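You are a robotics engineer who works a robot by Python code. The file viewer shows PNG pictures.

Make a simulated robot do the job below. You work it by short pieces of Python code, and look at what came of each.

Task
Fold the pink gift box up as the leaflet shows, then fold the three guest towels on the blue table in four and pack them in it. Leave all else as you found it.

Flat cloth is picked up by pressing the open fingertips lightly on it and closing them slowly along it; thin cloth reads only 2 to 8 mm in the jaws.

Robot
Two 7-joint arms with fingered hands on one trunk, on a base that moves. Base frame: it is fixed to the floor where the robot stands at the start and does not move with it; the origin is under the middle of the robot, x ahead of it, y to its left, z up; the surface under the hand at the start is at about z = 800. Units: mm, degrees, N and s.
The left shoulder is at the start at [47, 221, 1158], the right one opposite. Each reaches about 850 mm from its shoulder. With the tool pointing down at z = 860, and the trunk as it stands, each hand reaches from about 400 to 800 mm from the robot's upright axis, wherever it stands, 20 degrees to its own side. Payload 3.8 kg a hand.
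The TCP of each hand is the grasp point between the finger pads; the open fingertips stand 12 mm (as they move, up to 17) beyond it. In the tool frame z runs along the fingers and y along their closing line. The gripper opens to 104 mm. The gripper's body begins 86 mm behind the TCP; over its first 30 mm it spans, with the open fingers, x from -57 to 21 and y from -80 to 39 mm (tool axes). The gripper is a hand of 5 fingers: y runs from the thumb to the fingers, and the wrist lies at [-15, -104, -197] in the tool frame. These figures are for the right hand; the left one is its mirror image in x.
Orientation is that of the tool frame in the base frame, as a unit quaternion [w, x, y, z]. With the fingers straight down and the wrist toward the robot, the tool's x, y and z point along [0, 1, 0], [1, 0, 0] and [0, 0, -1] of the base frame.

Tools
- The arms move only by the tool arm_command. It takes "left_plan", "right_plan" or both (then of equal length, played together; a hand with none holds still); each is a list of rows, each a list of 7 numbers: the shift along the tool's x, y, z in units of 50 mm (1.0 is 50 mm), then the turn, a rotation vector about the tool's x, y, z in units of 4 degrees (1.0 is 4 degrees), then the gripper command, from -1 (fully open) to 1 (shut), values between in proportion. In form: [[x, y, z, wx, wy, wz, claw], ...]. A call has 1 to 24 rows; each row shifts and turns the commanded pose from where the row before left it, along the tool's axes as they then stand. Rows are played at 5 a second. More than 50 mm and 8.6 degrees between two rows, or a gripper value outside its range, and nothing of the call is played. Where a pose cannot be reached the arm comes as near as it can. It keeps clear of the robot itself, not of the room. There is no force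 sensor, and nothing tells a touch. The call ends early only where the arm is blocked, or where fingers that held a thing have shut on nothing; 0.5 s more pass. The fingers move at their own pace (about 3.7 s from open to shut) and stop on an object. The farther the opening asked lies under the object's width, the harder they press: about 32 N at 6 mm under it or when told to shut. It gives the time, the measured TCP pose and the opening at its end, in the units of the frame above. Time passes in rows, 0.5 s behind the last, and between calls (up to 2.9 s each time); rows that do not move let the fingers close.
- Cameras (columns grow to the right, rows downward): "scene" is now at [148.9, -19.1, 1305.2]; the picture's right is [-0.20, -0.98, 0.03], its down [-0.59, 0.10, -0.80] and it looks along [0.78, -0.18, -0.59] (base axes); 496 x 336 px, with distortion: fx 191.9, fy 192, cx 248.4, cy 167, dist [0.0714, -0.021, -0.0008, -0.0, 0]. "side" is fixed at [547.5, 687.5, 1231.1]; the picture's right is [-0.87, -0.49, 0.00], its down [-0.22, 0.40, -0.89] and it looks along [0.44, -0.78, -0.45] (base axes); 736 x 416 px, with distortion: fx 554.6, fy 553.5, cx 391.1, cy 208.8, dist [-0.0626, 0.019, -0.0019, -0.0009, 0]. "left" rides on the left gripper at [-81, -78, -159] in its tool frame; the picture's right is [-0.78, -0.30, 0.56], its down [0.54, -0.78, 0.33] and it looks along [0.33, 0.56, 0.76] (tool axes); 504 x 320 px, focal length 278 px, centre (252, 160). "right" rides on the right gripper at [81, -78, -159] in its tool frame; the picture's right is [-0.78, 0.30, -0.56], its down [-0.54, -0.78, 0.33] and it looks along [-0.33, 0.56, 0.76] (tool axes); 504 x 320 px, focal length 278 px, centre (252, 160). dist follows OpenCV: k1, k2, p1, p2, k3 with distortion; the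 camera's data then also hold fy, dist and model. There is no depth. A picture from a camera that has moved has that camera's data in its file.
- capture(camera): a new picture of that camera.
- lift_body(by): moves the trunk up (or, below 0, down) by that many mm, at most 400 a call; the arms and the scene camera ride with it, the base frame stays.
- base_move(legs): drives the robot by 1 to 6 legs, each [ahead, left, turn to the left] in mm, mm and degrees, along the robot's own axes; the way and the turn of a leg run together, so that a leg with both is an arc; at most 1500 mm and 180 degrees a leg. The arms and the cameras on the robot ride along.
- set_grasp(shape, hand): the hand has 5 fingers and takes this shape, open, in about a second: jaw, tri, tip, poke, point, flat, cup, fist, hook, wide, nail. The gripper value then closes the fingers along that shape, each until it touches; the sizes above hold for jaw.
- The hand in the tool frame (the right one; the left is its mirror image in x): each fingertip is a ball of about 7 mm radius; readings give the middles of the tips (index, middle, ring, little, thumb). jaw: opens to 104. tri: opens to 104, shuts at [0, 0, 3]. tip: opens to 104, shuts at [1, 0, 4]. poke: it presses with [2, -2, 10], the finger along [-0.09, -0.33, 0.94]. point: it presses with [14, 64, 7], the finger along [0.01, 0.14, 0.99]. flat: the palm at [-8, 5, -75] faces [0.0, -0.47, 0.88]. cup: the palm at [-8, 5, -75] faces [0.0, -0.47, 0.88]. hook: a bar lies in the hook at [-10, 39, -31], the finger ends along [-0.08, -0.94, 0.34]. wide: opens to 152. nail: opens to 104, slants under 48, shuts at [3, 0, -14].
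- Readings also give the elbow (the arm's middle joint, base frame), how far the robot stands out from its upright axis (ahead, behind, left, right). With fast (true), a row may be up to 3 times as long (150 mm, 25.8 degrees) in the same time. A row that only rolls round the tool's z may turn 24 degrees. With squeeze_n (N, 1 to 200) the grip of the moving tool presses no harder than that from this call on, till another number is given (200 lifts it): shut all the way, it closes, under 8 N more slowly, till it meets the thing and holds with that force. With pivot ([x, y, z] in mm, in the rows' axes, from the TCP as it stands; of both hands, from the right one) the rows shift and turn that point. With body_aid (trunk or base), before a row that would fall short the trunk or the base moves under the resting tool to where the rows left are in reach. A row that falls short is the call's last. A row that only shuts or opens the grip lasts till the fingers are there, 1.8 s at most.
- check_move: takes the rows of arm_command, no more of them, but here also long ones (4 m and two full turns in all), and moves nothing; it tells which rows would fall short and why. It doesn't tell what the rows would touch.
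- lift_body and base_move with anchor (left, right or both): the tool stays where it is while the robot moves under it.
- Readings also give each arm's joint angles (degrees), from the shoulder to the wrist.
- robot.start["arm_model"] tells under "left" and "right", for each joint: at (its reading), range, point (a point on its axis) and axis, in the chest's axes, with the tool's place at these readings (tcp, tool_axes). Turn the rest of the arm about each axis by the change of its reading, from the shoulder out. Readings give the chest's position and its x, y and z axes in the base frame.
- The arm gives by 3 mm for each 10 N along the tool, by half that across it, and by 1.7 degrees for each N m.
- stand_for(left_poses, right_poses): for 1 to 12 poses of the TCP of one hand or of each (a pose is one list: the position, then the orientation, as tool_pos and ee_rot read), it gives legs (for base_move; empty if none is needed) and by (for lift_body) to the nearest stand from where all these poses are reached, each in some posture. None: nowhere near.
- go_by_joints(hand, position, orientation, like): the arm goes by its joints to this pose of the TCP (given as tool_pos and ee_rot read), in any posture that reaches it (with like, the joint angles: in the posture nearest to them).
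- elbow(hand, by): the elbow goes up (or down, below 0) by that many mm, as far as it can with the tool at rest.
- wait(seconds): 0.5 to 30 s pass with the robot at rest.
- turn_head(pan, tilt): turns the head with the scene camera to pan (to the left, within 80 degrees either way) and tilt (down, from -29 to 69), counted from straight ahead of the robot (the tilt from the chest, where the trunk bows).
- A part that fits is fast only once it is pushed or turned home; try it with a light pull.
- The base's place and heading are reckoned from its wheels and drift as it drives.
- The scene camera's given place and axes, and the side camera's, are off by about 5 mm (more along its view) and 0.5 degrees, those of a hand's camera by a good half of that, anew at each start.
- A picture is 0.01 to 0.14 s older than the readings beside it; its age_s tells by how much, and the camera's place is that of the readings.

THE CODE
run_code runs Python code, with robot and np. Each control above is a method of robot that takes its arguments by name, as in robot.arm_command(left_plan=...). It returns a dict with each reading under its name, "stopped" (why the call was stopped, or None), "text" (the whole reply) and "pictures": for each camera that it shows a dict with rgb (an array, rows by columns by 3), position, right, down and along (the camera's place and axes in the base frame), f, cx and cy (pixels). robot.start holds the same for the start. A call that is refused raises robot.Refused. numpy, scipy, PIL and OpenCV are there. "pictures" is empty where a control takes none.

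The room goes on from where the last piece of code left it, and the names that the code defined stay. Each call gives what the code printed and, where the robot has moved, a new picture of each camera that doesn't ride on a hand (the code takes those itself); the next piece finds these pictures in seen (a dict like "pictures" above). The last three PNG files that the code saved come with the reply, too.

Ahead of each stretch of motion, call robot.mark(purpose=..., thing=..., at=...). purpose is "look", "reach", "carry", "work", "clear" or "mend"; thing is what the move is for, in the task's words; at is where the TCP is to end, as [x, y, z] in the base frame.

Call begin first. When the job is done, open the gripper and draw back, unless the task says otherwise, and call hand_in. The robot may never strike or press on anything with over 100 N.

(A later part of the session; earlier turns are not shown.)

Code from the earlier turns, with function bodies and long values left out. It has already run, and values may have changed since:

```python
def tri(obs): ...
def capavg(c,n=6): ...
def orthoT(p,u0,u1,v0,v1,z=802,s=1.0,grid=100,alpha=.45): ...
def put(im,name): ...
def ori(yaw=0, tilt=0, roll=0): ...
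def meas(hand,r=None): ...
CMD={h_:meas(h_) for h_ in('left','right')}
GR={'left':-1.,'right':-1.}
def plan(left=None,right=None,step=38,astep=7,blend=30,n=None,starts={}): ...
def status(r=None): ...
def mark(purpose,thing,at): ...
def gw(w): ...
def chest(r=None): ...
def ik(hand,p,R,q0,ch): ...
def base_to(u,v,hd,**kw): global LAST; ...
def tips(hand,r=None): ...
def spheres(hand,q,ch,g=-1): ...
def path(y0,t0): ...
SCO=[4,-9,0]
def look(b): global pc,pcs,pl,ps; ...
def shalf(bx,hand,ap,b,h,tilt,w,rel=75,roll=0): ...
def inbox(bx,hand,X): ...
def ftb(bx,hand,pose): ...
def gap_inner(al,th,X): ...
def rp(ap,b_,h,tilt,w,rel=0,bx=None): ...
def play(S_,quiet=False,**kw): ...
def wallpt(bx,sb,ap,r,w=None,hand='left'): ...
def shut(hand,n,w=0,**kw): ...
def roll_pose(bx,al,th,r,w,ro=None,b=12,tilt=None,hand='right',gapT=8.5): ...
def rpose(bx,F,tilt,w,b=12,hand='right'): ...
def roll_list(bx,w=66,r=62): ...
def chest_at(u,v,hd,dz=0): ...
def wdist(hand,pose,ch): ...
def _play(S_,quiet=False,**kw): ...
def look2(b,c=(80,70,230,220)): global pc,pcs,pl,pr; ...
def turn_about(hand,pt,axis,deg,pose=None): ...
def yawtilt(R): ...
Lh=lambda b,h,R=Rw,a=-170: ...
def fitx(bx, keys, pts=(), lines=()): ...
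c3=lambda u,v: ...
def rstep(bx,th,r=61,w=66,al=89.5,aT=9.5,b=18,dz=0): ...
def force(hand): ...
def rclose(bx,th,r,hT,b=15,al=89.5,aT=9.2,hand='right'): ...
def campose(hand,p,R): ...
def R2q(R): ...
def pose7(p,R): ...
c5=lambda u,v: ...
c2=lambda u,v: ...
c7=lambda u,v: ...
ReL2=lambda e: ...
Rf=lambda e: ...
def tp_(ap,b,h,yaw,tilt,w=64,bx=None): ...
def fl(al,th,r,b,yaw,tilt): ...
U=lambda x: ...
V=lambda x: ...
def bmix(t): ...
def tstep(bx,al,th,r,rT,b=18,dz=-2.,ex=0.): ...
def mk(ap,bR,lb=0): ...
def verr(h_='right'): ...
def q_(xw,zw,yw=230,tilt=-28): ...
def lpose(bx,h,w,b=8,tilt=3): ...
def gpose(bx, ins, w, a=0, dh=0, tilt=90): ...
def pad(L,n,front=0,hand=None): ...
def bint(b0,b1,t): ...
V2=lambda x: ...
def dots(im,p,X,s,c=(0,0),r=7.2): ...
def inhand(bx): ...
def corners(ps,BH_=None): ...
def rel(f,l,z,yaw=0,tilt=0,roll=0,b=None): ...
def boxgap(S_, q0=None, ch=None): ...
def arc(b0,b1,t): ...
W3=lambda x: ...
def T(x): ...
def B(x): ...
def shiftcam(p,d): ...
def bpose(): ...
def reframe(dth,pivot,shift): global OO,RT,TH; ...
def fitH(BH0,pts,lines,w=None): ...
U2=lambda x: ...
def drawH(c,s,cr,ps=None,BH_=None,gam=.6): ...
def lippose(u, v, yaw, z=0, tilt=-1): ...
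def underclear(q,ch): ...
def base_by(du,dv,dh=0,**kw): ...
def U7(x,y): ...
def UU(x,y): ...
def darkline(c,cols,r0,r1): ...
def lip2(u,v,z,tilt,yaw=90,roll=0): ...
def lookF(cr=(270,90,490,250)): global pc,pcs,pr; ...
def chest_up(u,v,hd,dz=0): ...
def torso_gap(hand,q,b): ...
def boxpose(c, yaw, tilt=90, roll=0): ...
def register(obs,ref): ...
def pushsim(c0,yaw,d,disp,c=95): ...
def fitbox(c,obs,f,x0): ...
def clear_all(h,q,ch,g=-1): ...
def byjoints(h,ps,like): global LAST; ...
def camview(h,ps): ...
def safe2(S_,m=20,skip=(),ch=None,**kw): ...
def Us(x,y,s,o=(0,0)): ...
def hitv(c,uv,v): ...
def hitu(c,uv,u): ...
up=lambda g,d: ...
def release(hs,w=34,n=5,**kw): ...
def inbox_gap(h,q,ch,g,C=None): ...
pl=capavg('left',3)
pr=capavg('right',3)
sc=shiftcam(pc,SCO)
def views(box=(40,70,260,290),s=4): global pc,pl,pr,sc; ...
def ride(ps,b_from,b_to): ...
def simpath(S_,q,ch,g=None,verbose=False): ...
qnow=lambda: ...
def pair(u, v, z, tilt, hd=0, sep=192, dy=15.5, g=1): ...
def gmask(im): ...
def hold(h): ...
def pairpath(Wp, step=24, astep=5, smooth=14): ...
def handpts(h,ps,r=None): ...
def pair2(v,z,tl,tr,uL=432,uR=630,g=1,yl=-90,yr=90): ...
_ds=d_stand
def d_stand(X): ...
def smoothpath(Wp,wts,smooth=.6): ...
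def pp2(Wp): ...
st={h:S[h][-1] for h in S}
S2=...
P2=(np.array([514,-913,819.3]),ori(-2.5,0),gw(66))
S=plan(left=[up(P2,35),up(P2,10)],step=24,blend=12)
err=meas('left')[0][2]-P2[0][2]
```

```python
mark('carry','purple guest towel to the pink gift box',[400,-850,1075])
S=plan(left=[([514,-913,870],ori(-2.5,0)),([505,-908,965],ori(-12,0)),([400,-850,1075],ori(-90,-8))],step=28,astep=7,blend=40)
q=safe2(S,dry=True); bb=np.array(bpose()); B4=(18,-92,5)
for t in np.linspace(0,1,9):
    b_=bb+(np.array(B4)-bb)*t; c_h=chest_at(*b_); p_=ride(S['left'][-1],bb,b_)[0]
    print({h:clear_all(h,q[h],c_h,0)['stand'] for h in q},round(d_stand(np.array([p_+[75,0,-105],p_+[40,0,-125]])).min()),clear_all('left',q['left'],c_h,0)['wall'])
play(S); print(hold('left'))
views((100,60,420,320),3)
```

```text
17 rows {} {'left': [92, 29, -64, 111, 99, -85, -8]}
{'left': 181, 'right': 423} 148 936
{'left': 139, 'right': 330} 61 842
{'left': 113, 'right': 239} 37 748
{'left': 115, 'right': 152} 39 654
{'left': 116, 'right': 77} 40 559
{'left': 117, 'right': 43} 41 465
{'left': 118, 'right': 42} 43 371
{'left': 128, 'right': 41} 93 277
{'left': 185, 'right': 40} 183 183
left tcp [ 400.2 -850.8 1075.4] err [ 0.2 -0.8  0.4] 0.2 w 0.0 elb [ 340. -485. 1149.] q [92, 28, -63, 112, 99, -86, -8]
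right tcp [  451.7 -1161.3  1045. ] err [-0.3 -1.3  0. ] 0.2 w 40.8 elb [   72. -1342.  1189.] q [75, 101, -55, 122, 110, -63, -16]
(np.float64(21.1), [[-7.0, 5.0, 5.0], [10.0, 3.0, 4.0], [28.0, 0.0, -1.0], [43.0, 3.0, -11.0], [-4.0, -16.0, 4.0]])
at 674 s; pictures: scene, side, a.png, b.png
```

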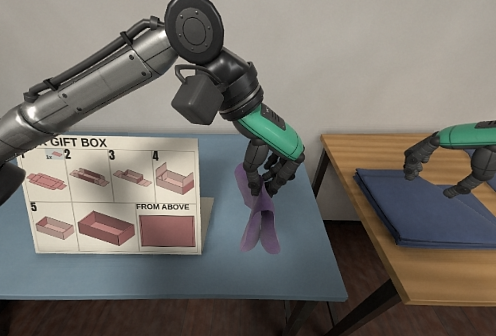

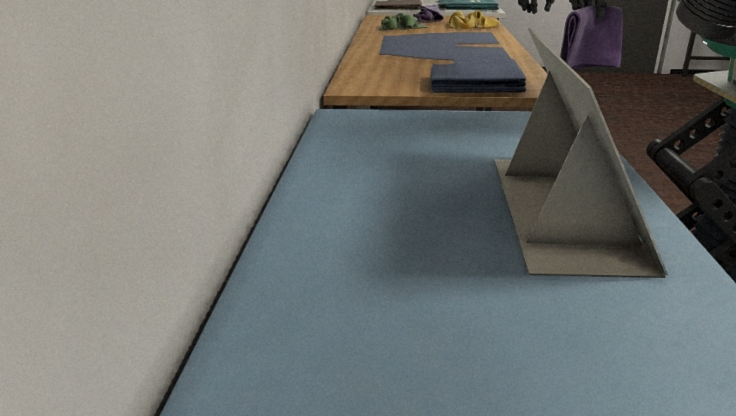

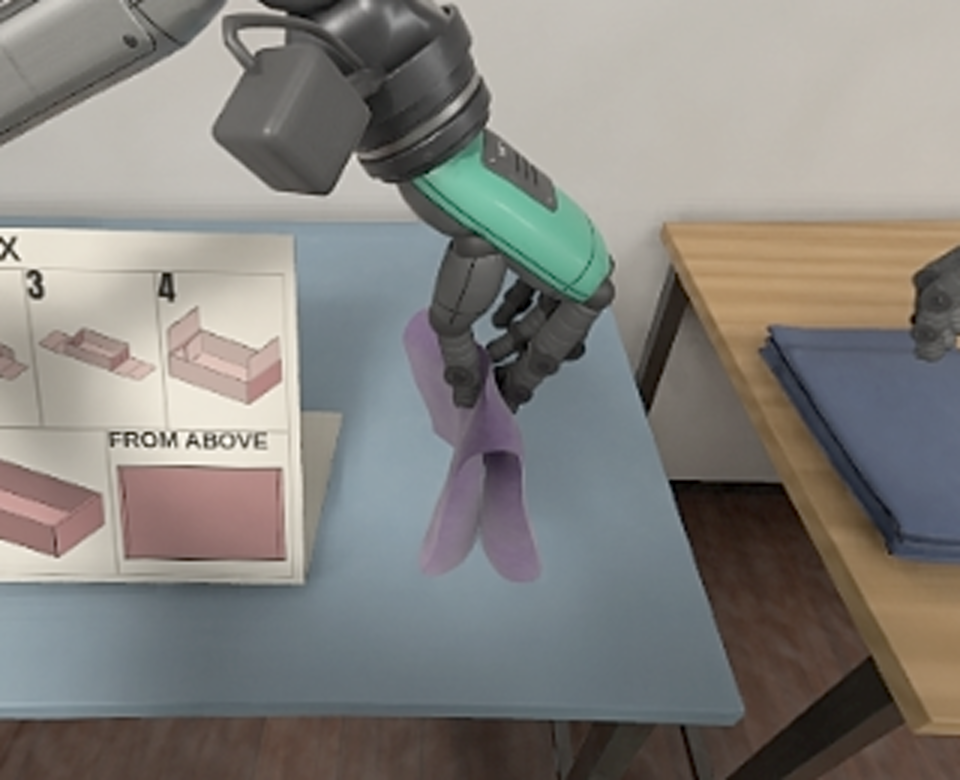

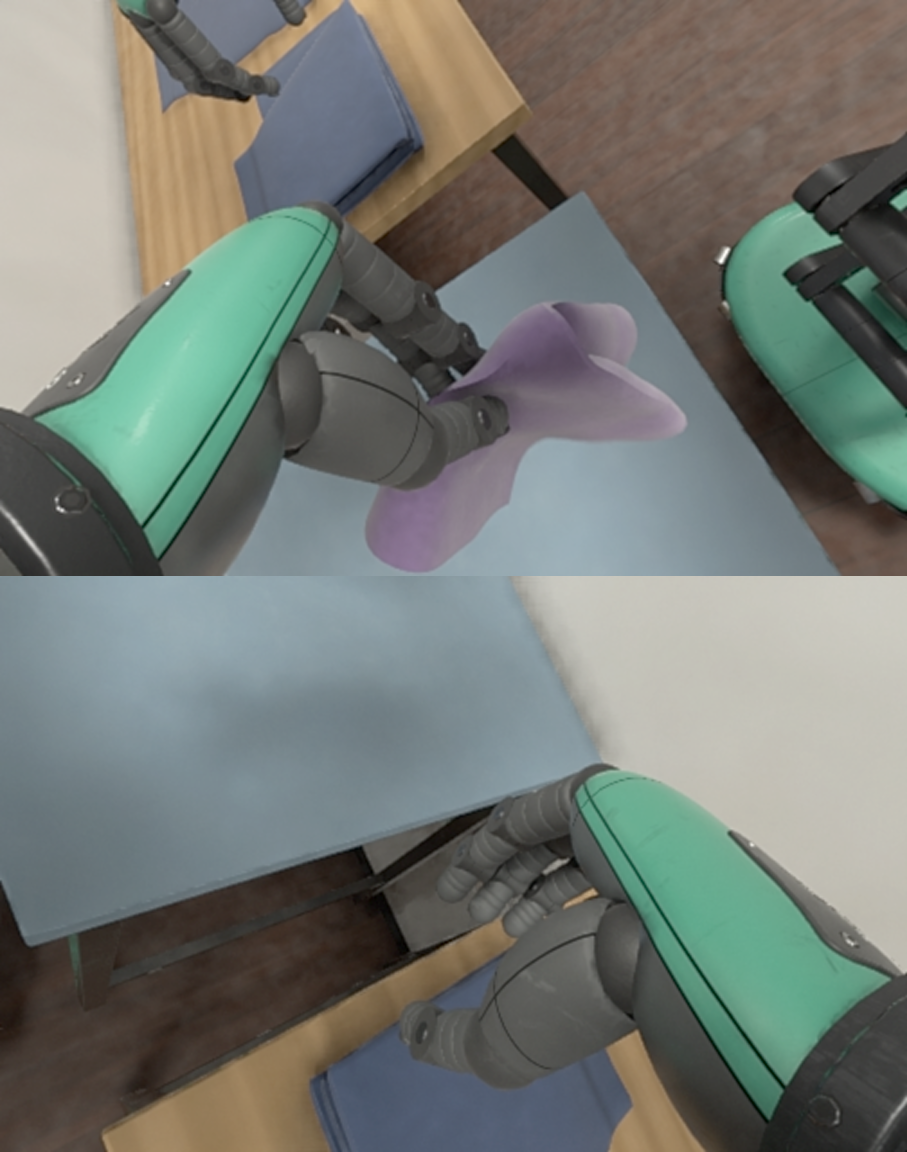

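```python
mark('carry','purple guest towel to the pink gift box',[388,-90,1075])
base_to(15,-95,6); print(hold('left'))
d_stand=_ds
views((10,80,310,290),3)
put(orthoT(sc,300,700,50,520,z=886,s=2,grid=50),'c.png')
```

```text
leg [ 32.6 732.4] 4.4
base [ 20.3 -94.6   0. ] 5.1 None [480.0, 390.0, 400.0, 580.0]
left tcp [ 389.4  -88.8 1074.9] err [0. 0. 0.] 0.0 w 0.0 elb [ 307.  274. 1149.] q [92, 28, -63, 112, 99, -85, -8]
right tcp [ 460.4 -394.5 1044.8] err [0. 0. 0.] 0.0 w 40.8 elb [  92. -599. 1189.] q [75, 101, -55, 122, 110, -63, -16]
(np.float64(21.2), [[-7.0, 5.0, 5.0], [10.0, 3.0, 4.0], [28.0, 0.0, -1.0], [43.0, 3.0, -11.0], [-4.0, -16.0, 4.0]])
at 679 s; pictures: scene, side, a.png, b.png, c.png
```

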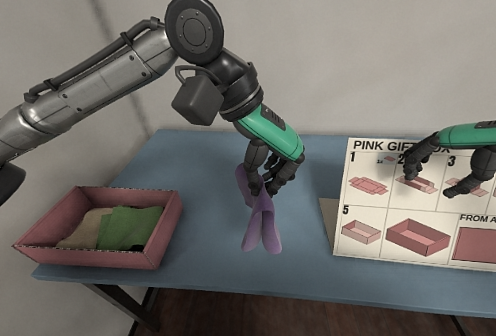

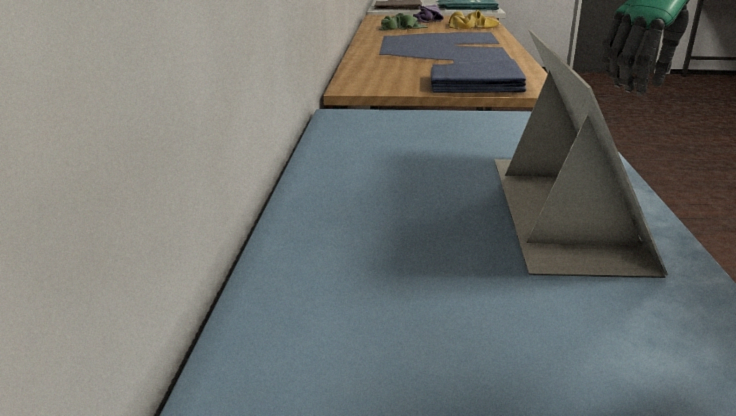

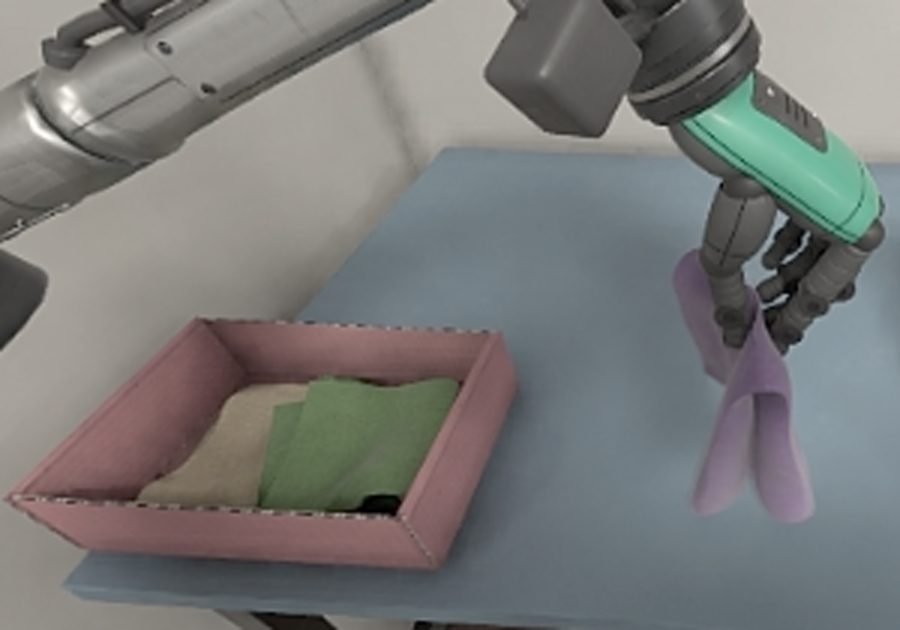

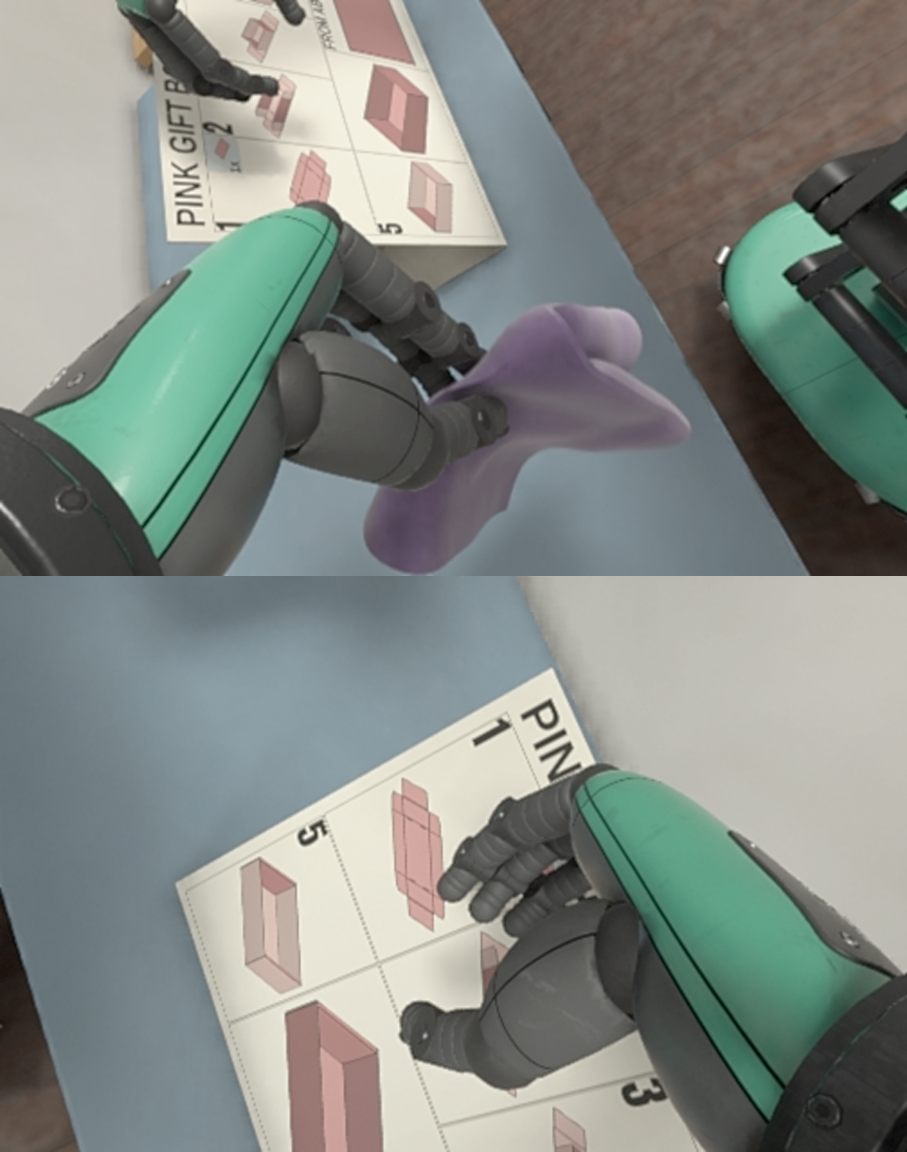

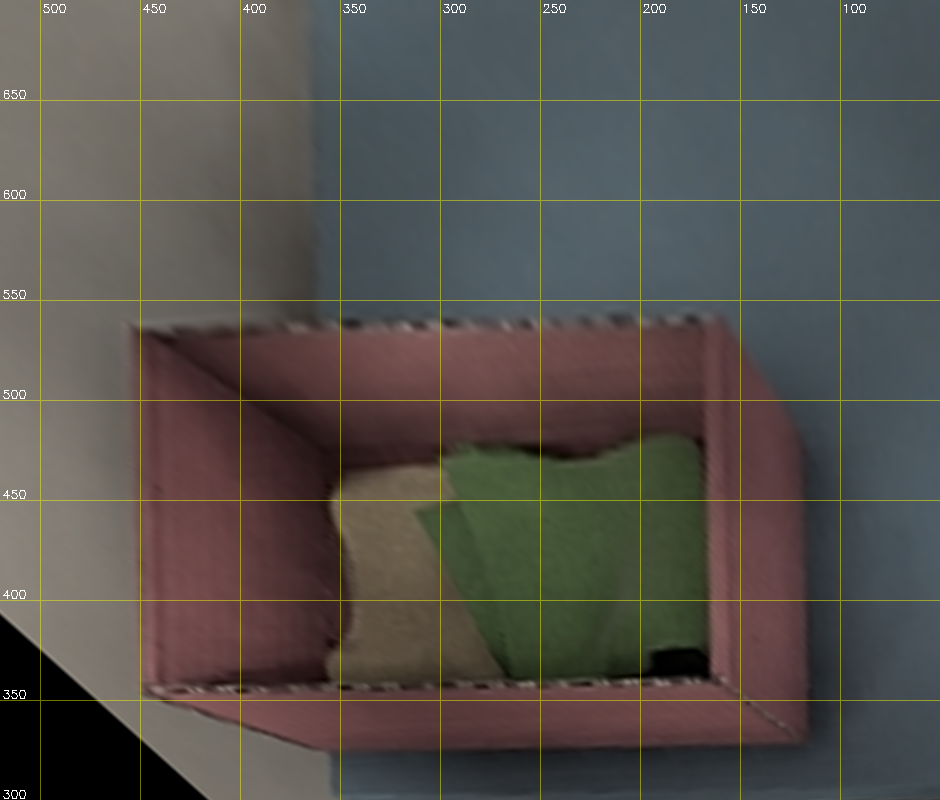

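```python
p_=meas('left')[0]
for nm,a,b in (('-v leg near end',(797,515),(630,330)),('+v leg near end',(705,510),(682,428)),('ridge far',(692,255),(400,555))):
    X,e_=tri([(sc,Us(*a,3,(10,80))),(pl,Us(*b,1.8))]); print(nm,(T(X)-p_).round(),e_)
th,a,sh=register([(540,159),(535,455),(354,449),(360,154)],[(549,152),(549,446),(367,443),(368,150)]); reframe(th,a,sh); status()
pc=capavg('scene',6); sc=shiftcam(pc,SCO); put(orthoT(sc,300,700,50,520,z=886,s=2,grid=50),'c.png')
```

```text
-v leg near end [ -48.  -20. -109.] [8.4, 8.4]
+v leg near end [ -49.   35. -109.] [8.5, 8.5]
ridge far [47. 47.  6.] [4.9, 4.9]
rot -0.97 shift [11.  -6.5] res [[-0.0, -1.0], [-0.0, 1.0], [0.0, 1.0], [0.0, -1.0]]
base now [ 24.6 -93.8   4.1]
left tcp [ 393.8  -94.3 1074.9] err [0. 0. 0.] 0.0 w 0.0 elb [ 318.  270. 1149.] q [92, 28, -63, 112, 99, -85, -8]
right tcp [ 459.6 -401.1 1044.8] err [-0.  0.  0.] 0.0 w 40.8 elb [  88. -599. 1189.] q [75, 101, -55, 122, 110, -63, -16]
at 681 s; pictures: c.png
```

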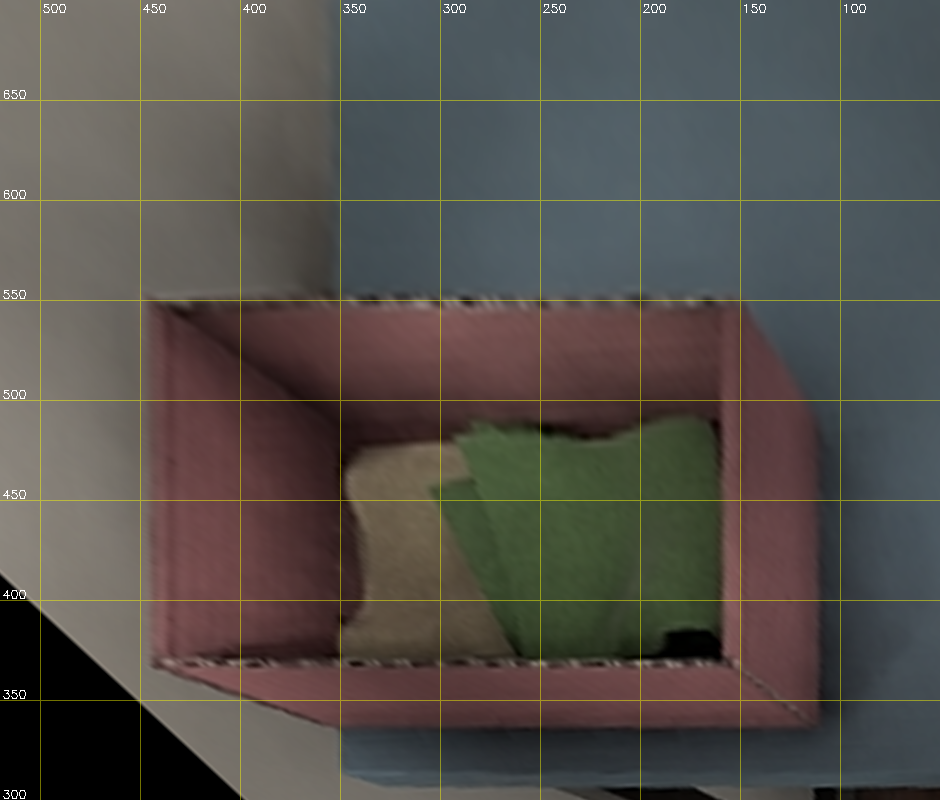

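```python
mark('carry','purple guest towel into the pink gift box',[454,352,918])
S=plan(left=[([440,170,1045],ori(-90,-18)),([454,340,1005],ori(-90,-28)),([454,366,962],ori(-90,-33)),([454,396,954],ori(-90,-36)),([454,394,940],ori(-90,-38)),([454,370,932],ori(-90,-38)),([454,352,918],ori(-90,-38))],step=27,astep=5,blend=14)
safe2(S,skip=('box',),m=25); print(hold('left'))
views((10,130,220,290),4.3)
```

```text
23 rows {'left box': 17, 'left wall': 42} {'left': [75, 71, -67, 99, 82, -93, -68]}
left tcp [453.6 352.4 917.1] err [-0.4  0.4 -0.9] 0.3 w 0.0 elb [ 153.  409. 1126.] q [75, 71, -68, 99, 83, -93, -68]
right tcp [ 459.8 -399.6 1045.2] err [0.2 1.5 0.4] 0.2 w 40.8 elb [  88. -599. 1189.] q [75, 101, -55, 122, 110, -63, -16]
(np.float64(21.5), [[-6.0, 4.0, 4.0], [11.0, 2.0, 4.0], [28.0, 0.0, -1.0], [43.0, 3.0, -11.0], [-5.0, -17.0, 3.0]])
at 686 s; pictures: scene, side, a.png, b.png
```

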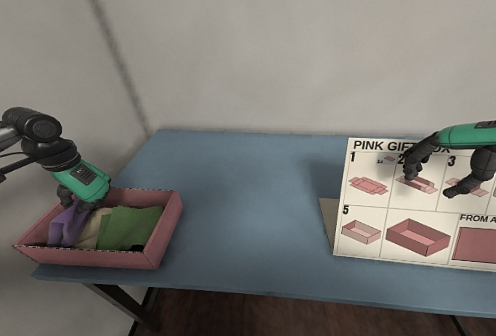

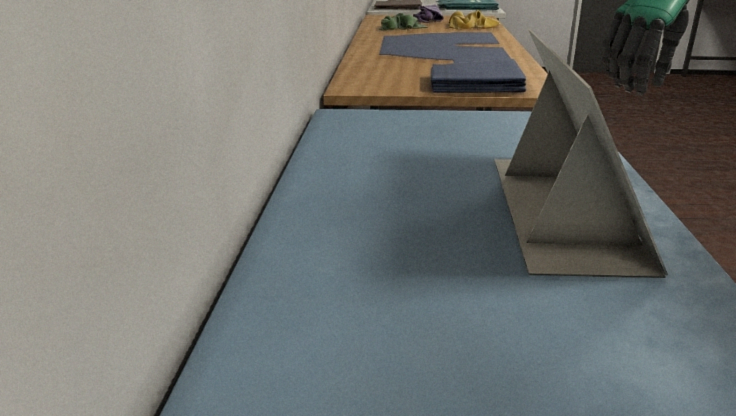

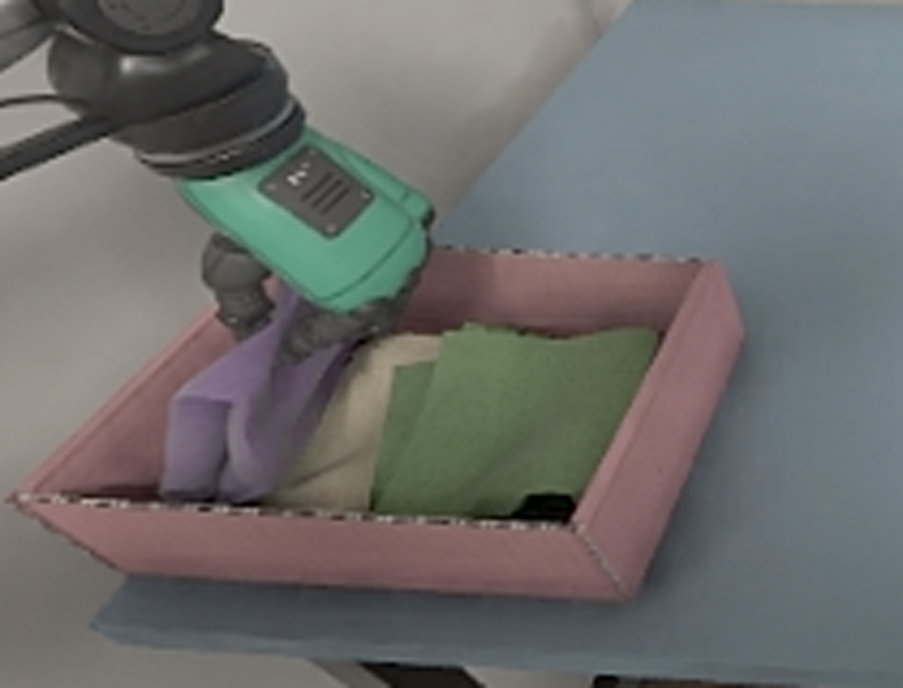

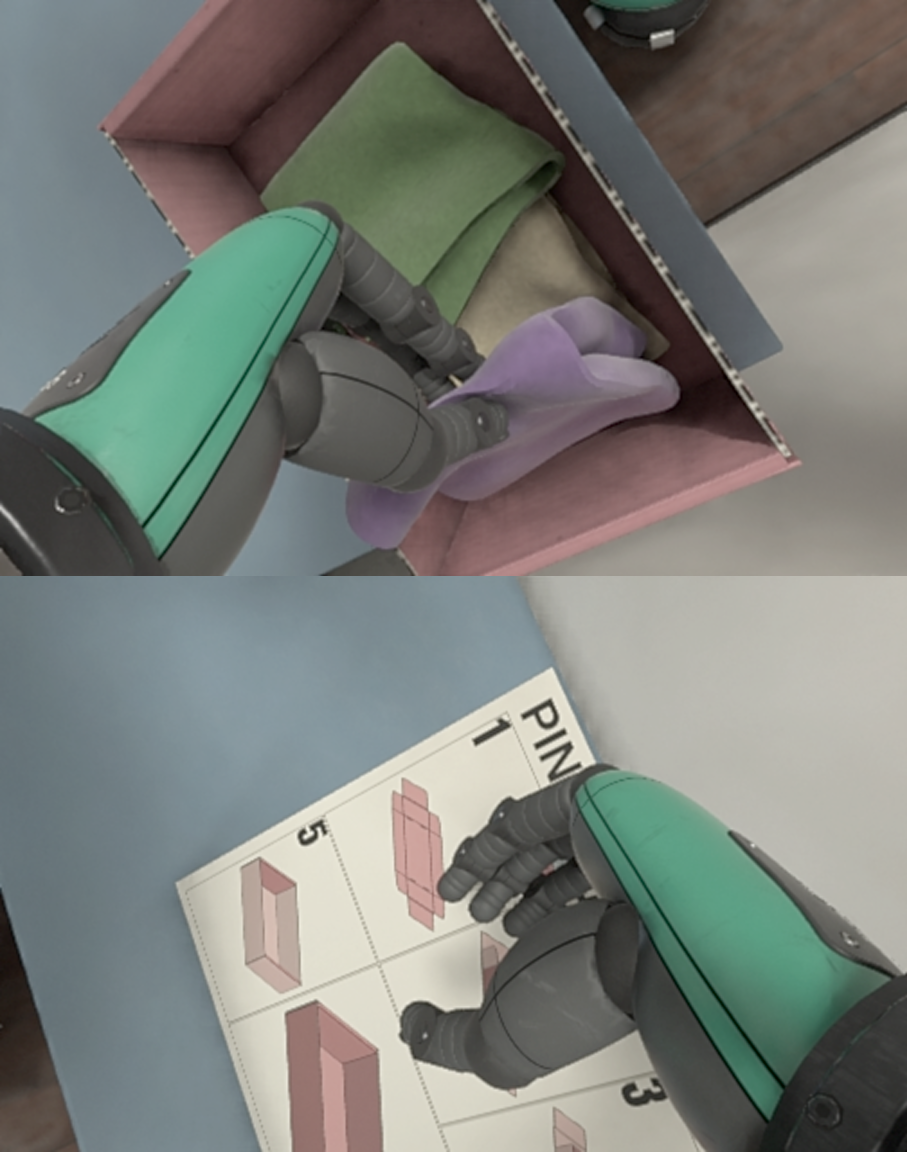

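```python
status(); print(GR,hold('left'))
views((10,130,220,290),4.3)
for nm,a,b in (('-v leg end',(228,497),(638,340)),('+v leg end',(168,495),(676,392))):
    X,e_=tri([(sc,Us(*a,4.3,(10,130))),(pl,Us(*b,1.8))]); print(nm,T(X).round(),e_)
print('green spine far corner',T(tri([(sc,Us(655,330,4.3,(10,130))),(pl,Us(262,196,1.8))])[0]).round())
put(np.hstack([orthoT(pl,340,580,150,470,z=840,s=2.2,grid=50,alpha=.3),orthoT(sc,340,580,150,470,z=840,s=2.2,grid=50,alpha=.3)]),'c.png')
```

```text
left tcp [453.6 352.4 917.1] err [-0.4  0.4 -0.9] 0.3 w 0.0 elb [ 153.  409. 1126.] q [75, 71, -68, 99, 83, -93, -68]
right tcp [ 459.8 -399.6 1045.2] err [0.2 1.5 0.4] 0.2 w 40.8 elb [  88. -599. 1189.] q [75, 101, -55, 122, 110, -63, -16]
{'left': np.float64(1.0), 'right': np.float64(0.1923076923076923)} (np.float64(21.5), [[-6.0, 4.0, 4.0], [11.0, 2.0, 4.0], [28.0, 0.0, -1.0], [43.0, 3.0, -11.0], [-5.0, -17.0, 3.0]])
-v leg end [403. 402. 822.] [2.4, 2.4]
+v leg end [402. 436. 823.] [2.2, 2.2]
green spine far corner [541. 210. 817.]
at 686 s; pictures: a.png, b.png, c.png
```

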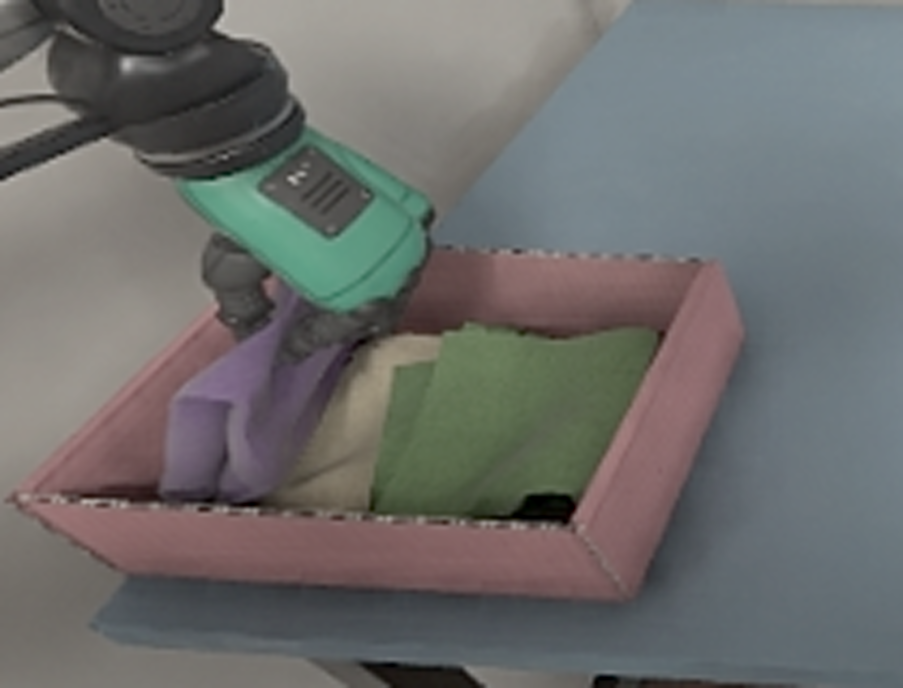

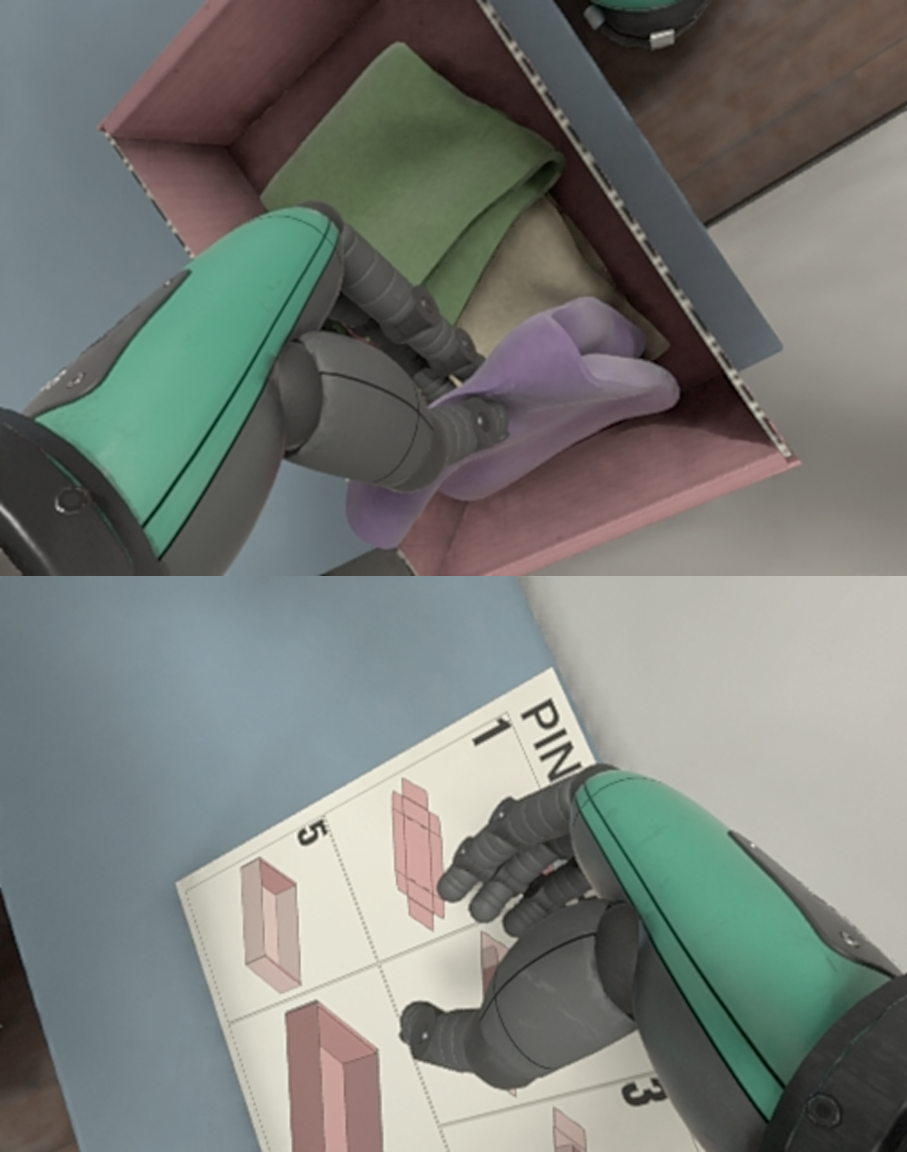

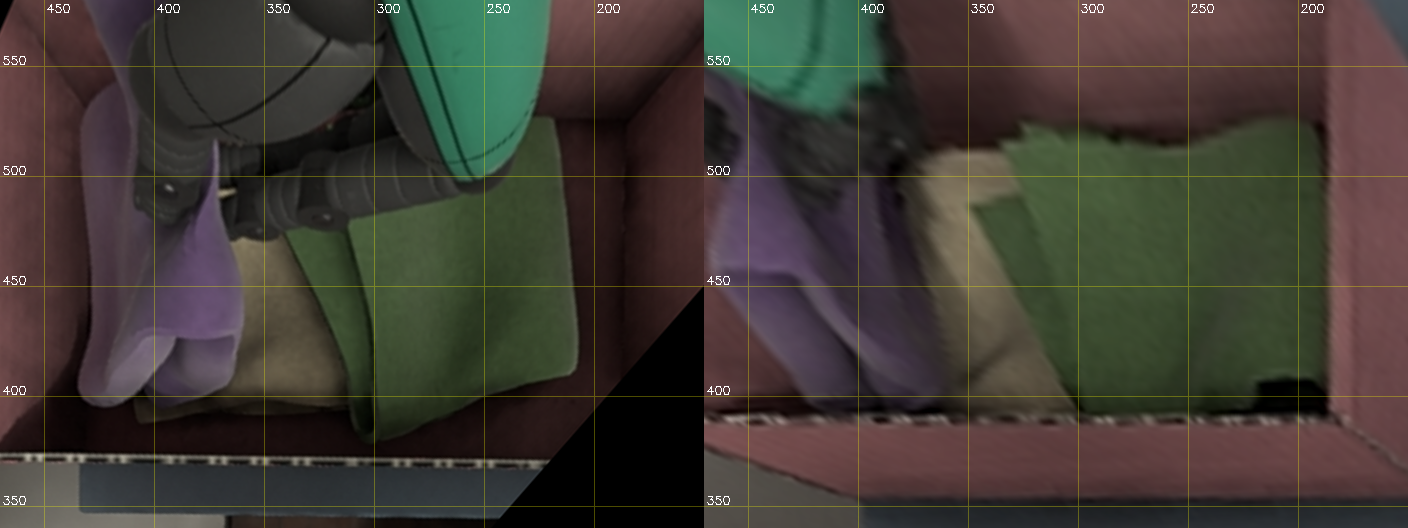

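```python
mark('carry','purple guest towel into the pink gift box',[456,317,873])
S=plan(left=[([455,329,914],ori(-90,-39)),([456,319,894],ori(-90,-43)),([456,317,873],ori(-90,-48))],step=15,astep=4,blend=12)
q=safe2(S,skip=('box',),dry=True); print(inbox_gap('left',q['left'],chest(),1)); X,nm=spheres('left',q['left'],chest(),1); print((X[:,2]-X[:,3]).min())
play(S); print(tips('left'))
views((10,130,220,290),4.3)
put(np.hstack([orthoT(pl,340,580,150,470,z=848,s=2.2,grid=50,alpha=.3),orthoT(sc,340,580,150,470,z=848,s=2.2,grid=50,alpha=.3)]),'c.png')
```

```text
6 rows {'left box': -8, 'left wall': 45} {'left': [73, 64, -73, 103, 69, -93, -57]}
(42, 'fing')
857.2015348163587
left tcp [455.5 317.8 872.7] err [-0.5  0.8 -0.3] 0.4 w 0.0 elb [ 180.  395. 1104.] q [72, 64, -72, 103, 70, -93, -57]
right tcp [ 459.8 -399.7 1045.3] err [0.2 1.4 0.5] 0.2 w 40.8 elb [  88. -599. 1189.] q [75, 101, -55, 122, 110, -63, -16]
[[449.5 320.1 868.8]
 [466.3 319.5 869.1]
 [483.5 317.4 873.1]
 [498.9 308.  878.2]
 [451.1 332.7 883.3]]
at 688 s; pictures: scene, side, a.png, b.png, c.png
```

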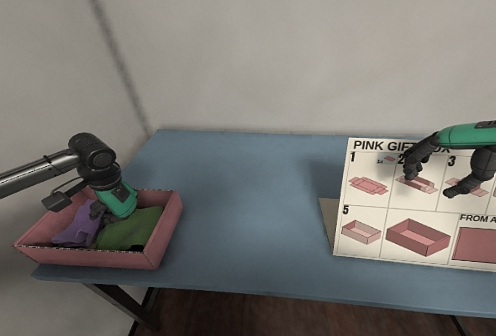

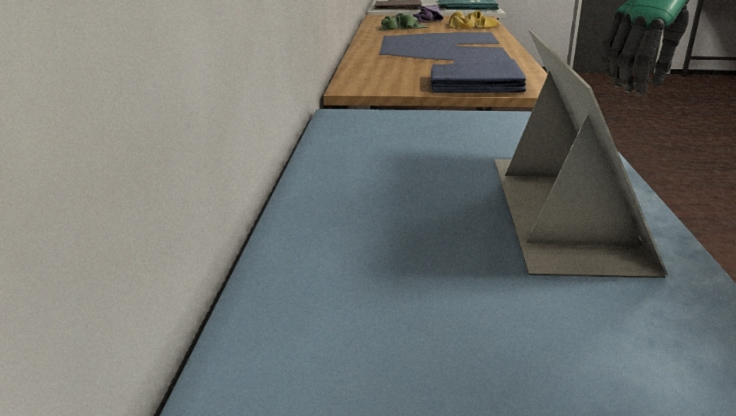

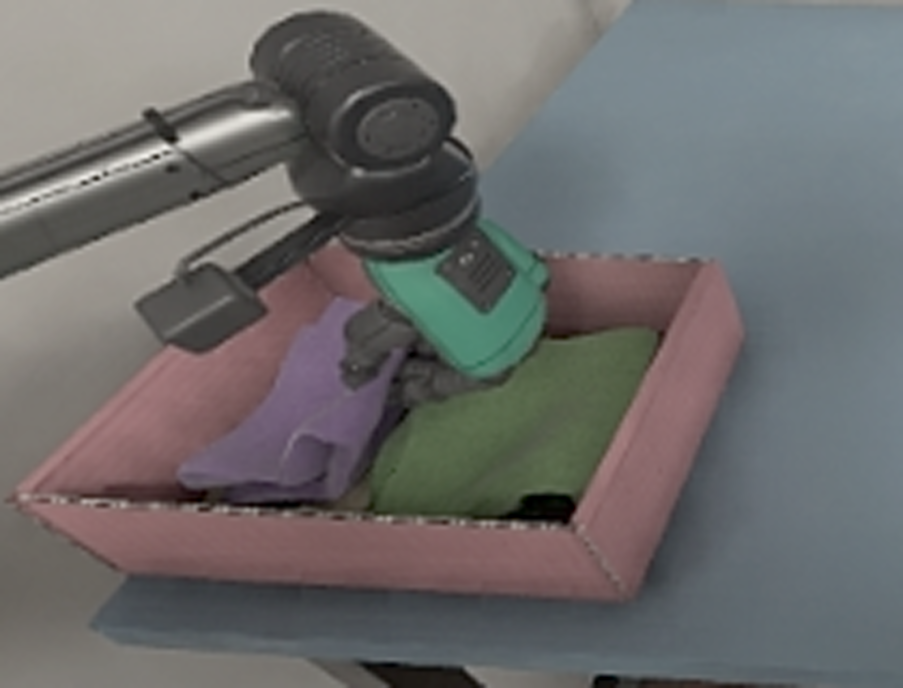

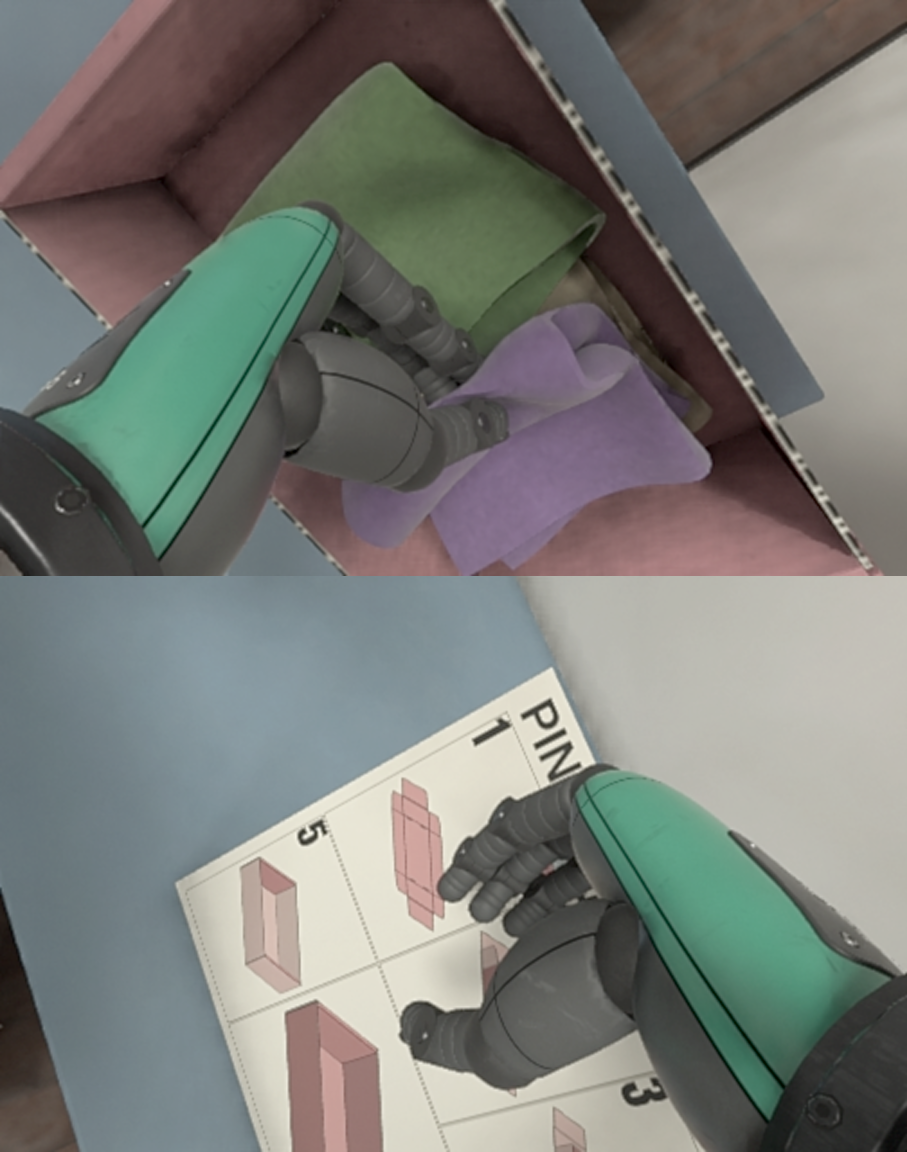

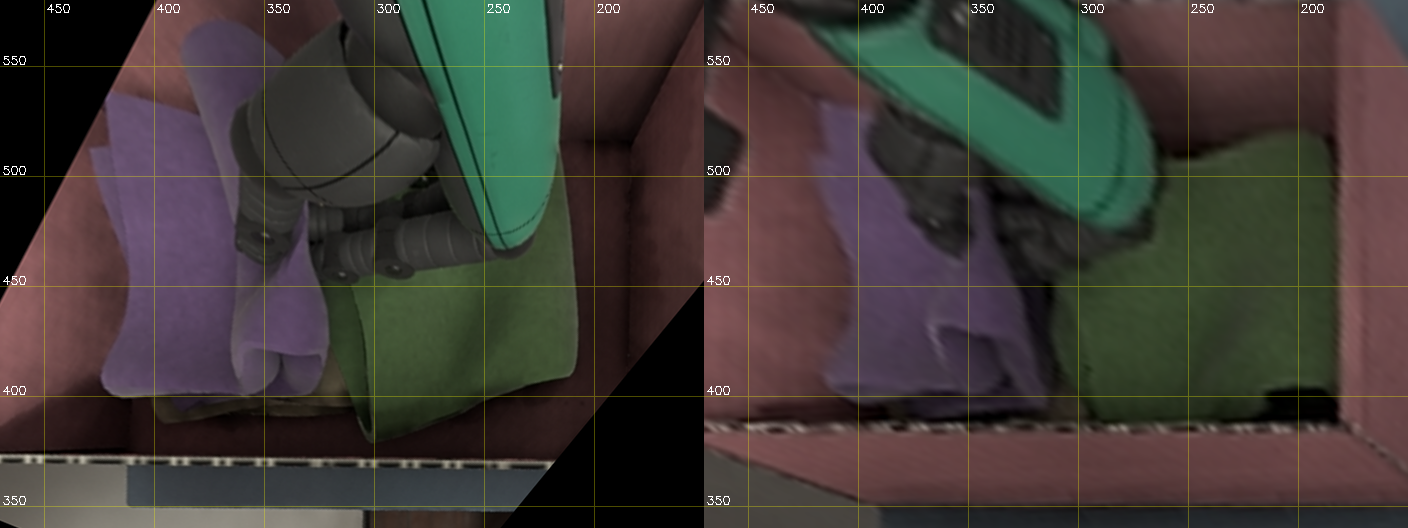

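```python
R=ori(-90,-53); p0=np.array([456,302,873.]); p1=p0-R[:,1]*11
S1=plan(left=[(p0,R)],step=8,astep=4)
S1['left']+= [(p0+(p1-p0)*k,R,gw(34)) for k in (.15,.45,.8,1,1)]
S2=plan(left=[(p1-R[:,2]*42+[0,-4,-6],R),([458,255,945],ori(-88,-42)),([468,270,1010],ori(-84,-28))],step=18,astep=6,blend=15,starts={'left':(p1,R,gw(34))})
qq=qnow()['left']; g_=[]
for s in S1['left']+S2['left']:
    qq,er=ik('left',s[0],s[1],qq,chest()); g_.append(inbox_gap('left',qq,chest(),s[2])[0])
print(g_); assert min(g_)>=12
mark('clear','purple guest towel',[468,270,1010])
safe2({'left':S1['left']+S2['left']},skip=('box',))
views((10,130,220,290),4.3)
put(np.hstack([orthoT(pl,340,580,150,470,z=855,s=2.2,grid=50,alpha=.3),orthoT(sc,340,580,150,470,z=855,s=2.2,grid=50,alpha=.3)]),'c.png')
```

```text
[42, 42, 42, 42, 42, 42, 42, 42, 41, 40, 46, 56, 69, 81, 94, 106, 113]
17 rows {'left box': -8} {'left': [82, 63, -59, 98, 93, -103, -54]}
left tcp [ 467.9  271.6 1010.5] err [-0.1  1.6  0.5] 0.3 w 35.9 elb [ 193.  393. 1133.] q [81, 63, -58, 98, 93, -103, -54]
right tcp [ 459.7 -399.7 1045.3] err [0.1 1.4 0.5] 0.2 w 40.8 elb [  88. -599. 1189.] q [75, 101, -55, 122, 110, -63, -16]
at 691 s; pictures: scene, side, a.png, b.png, c.png
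```

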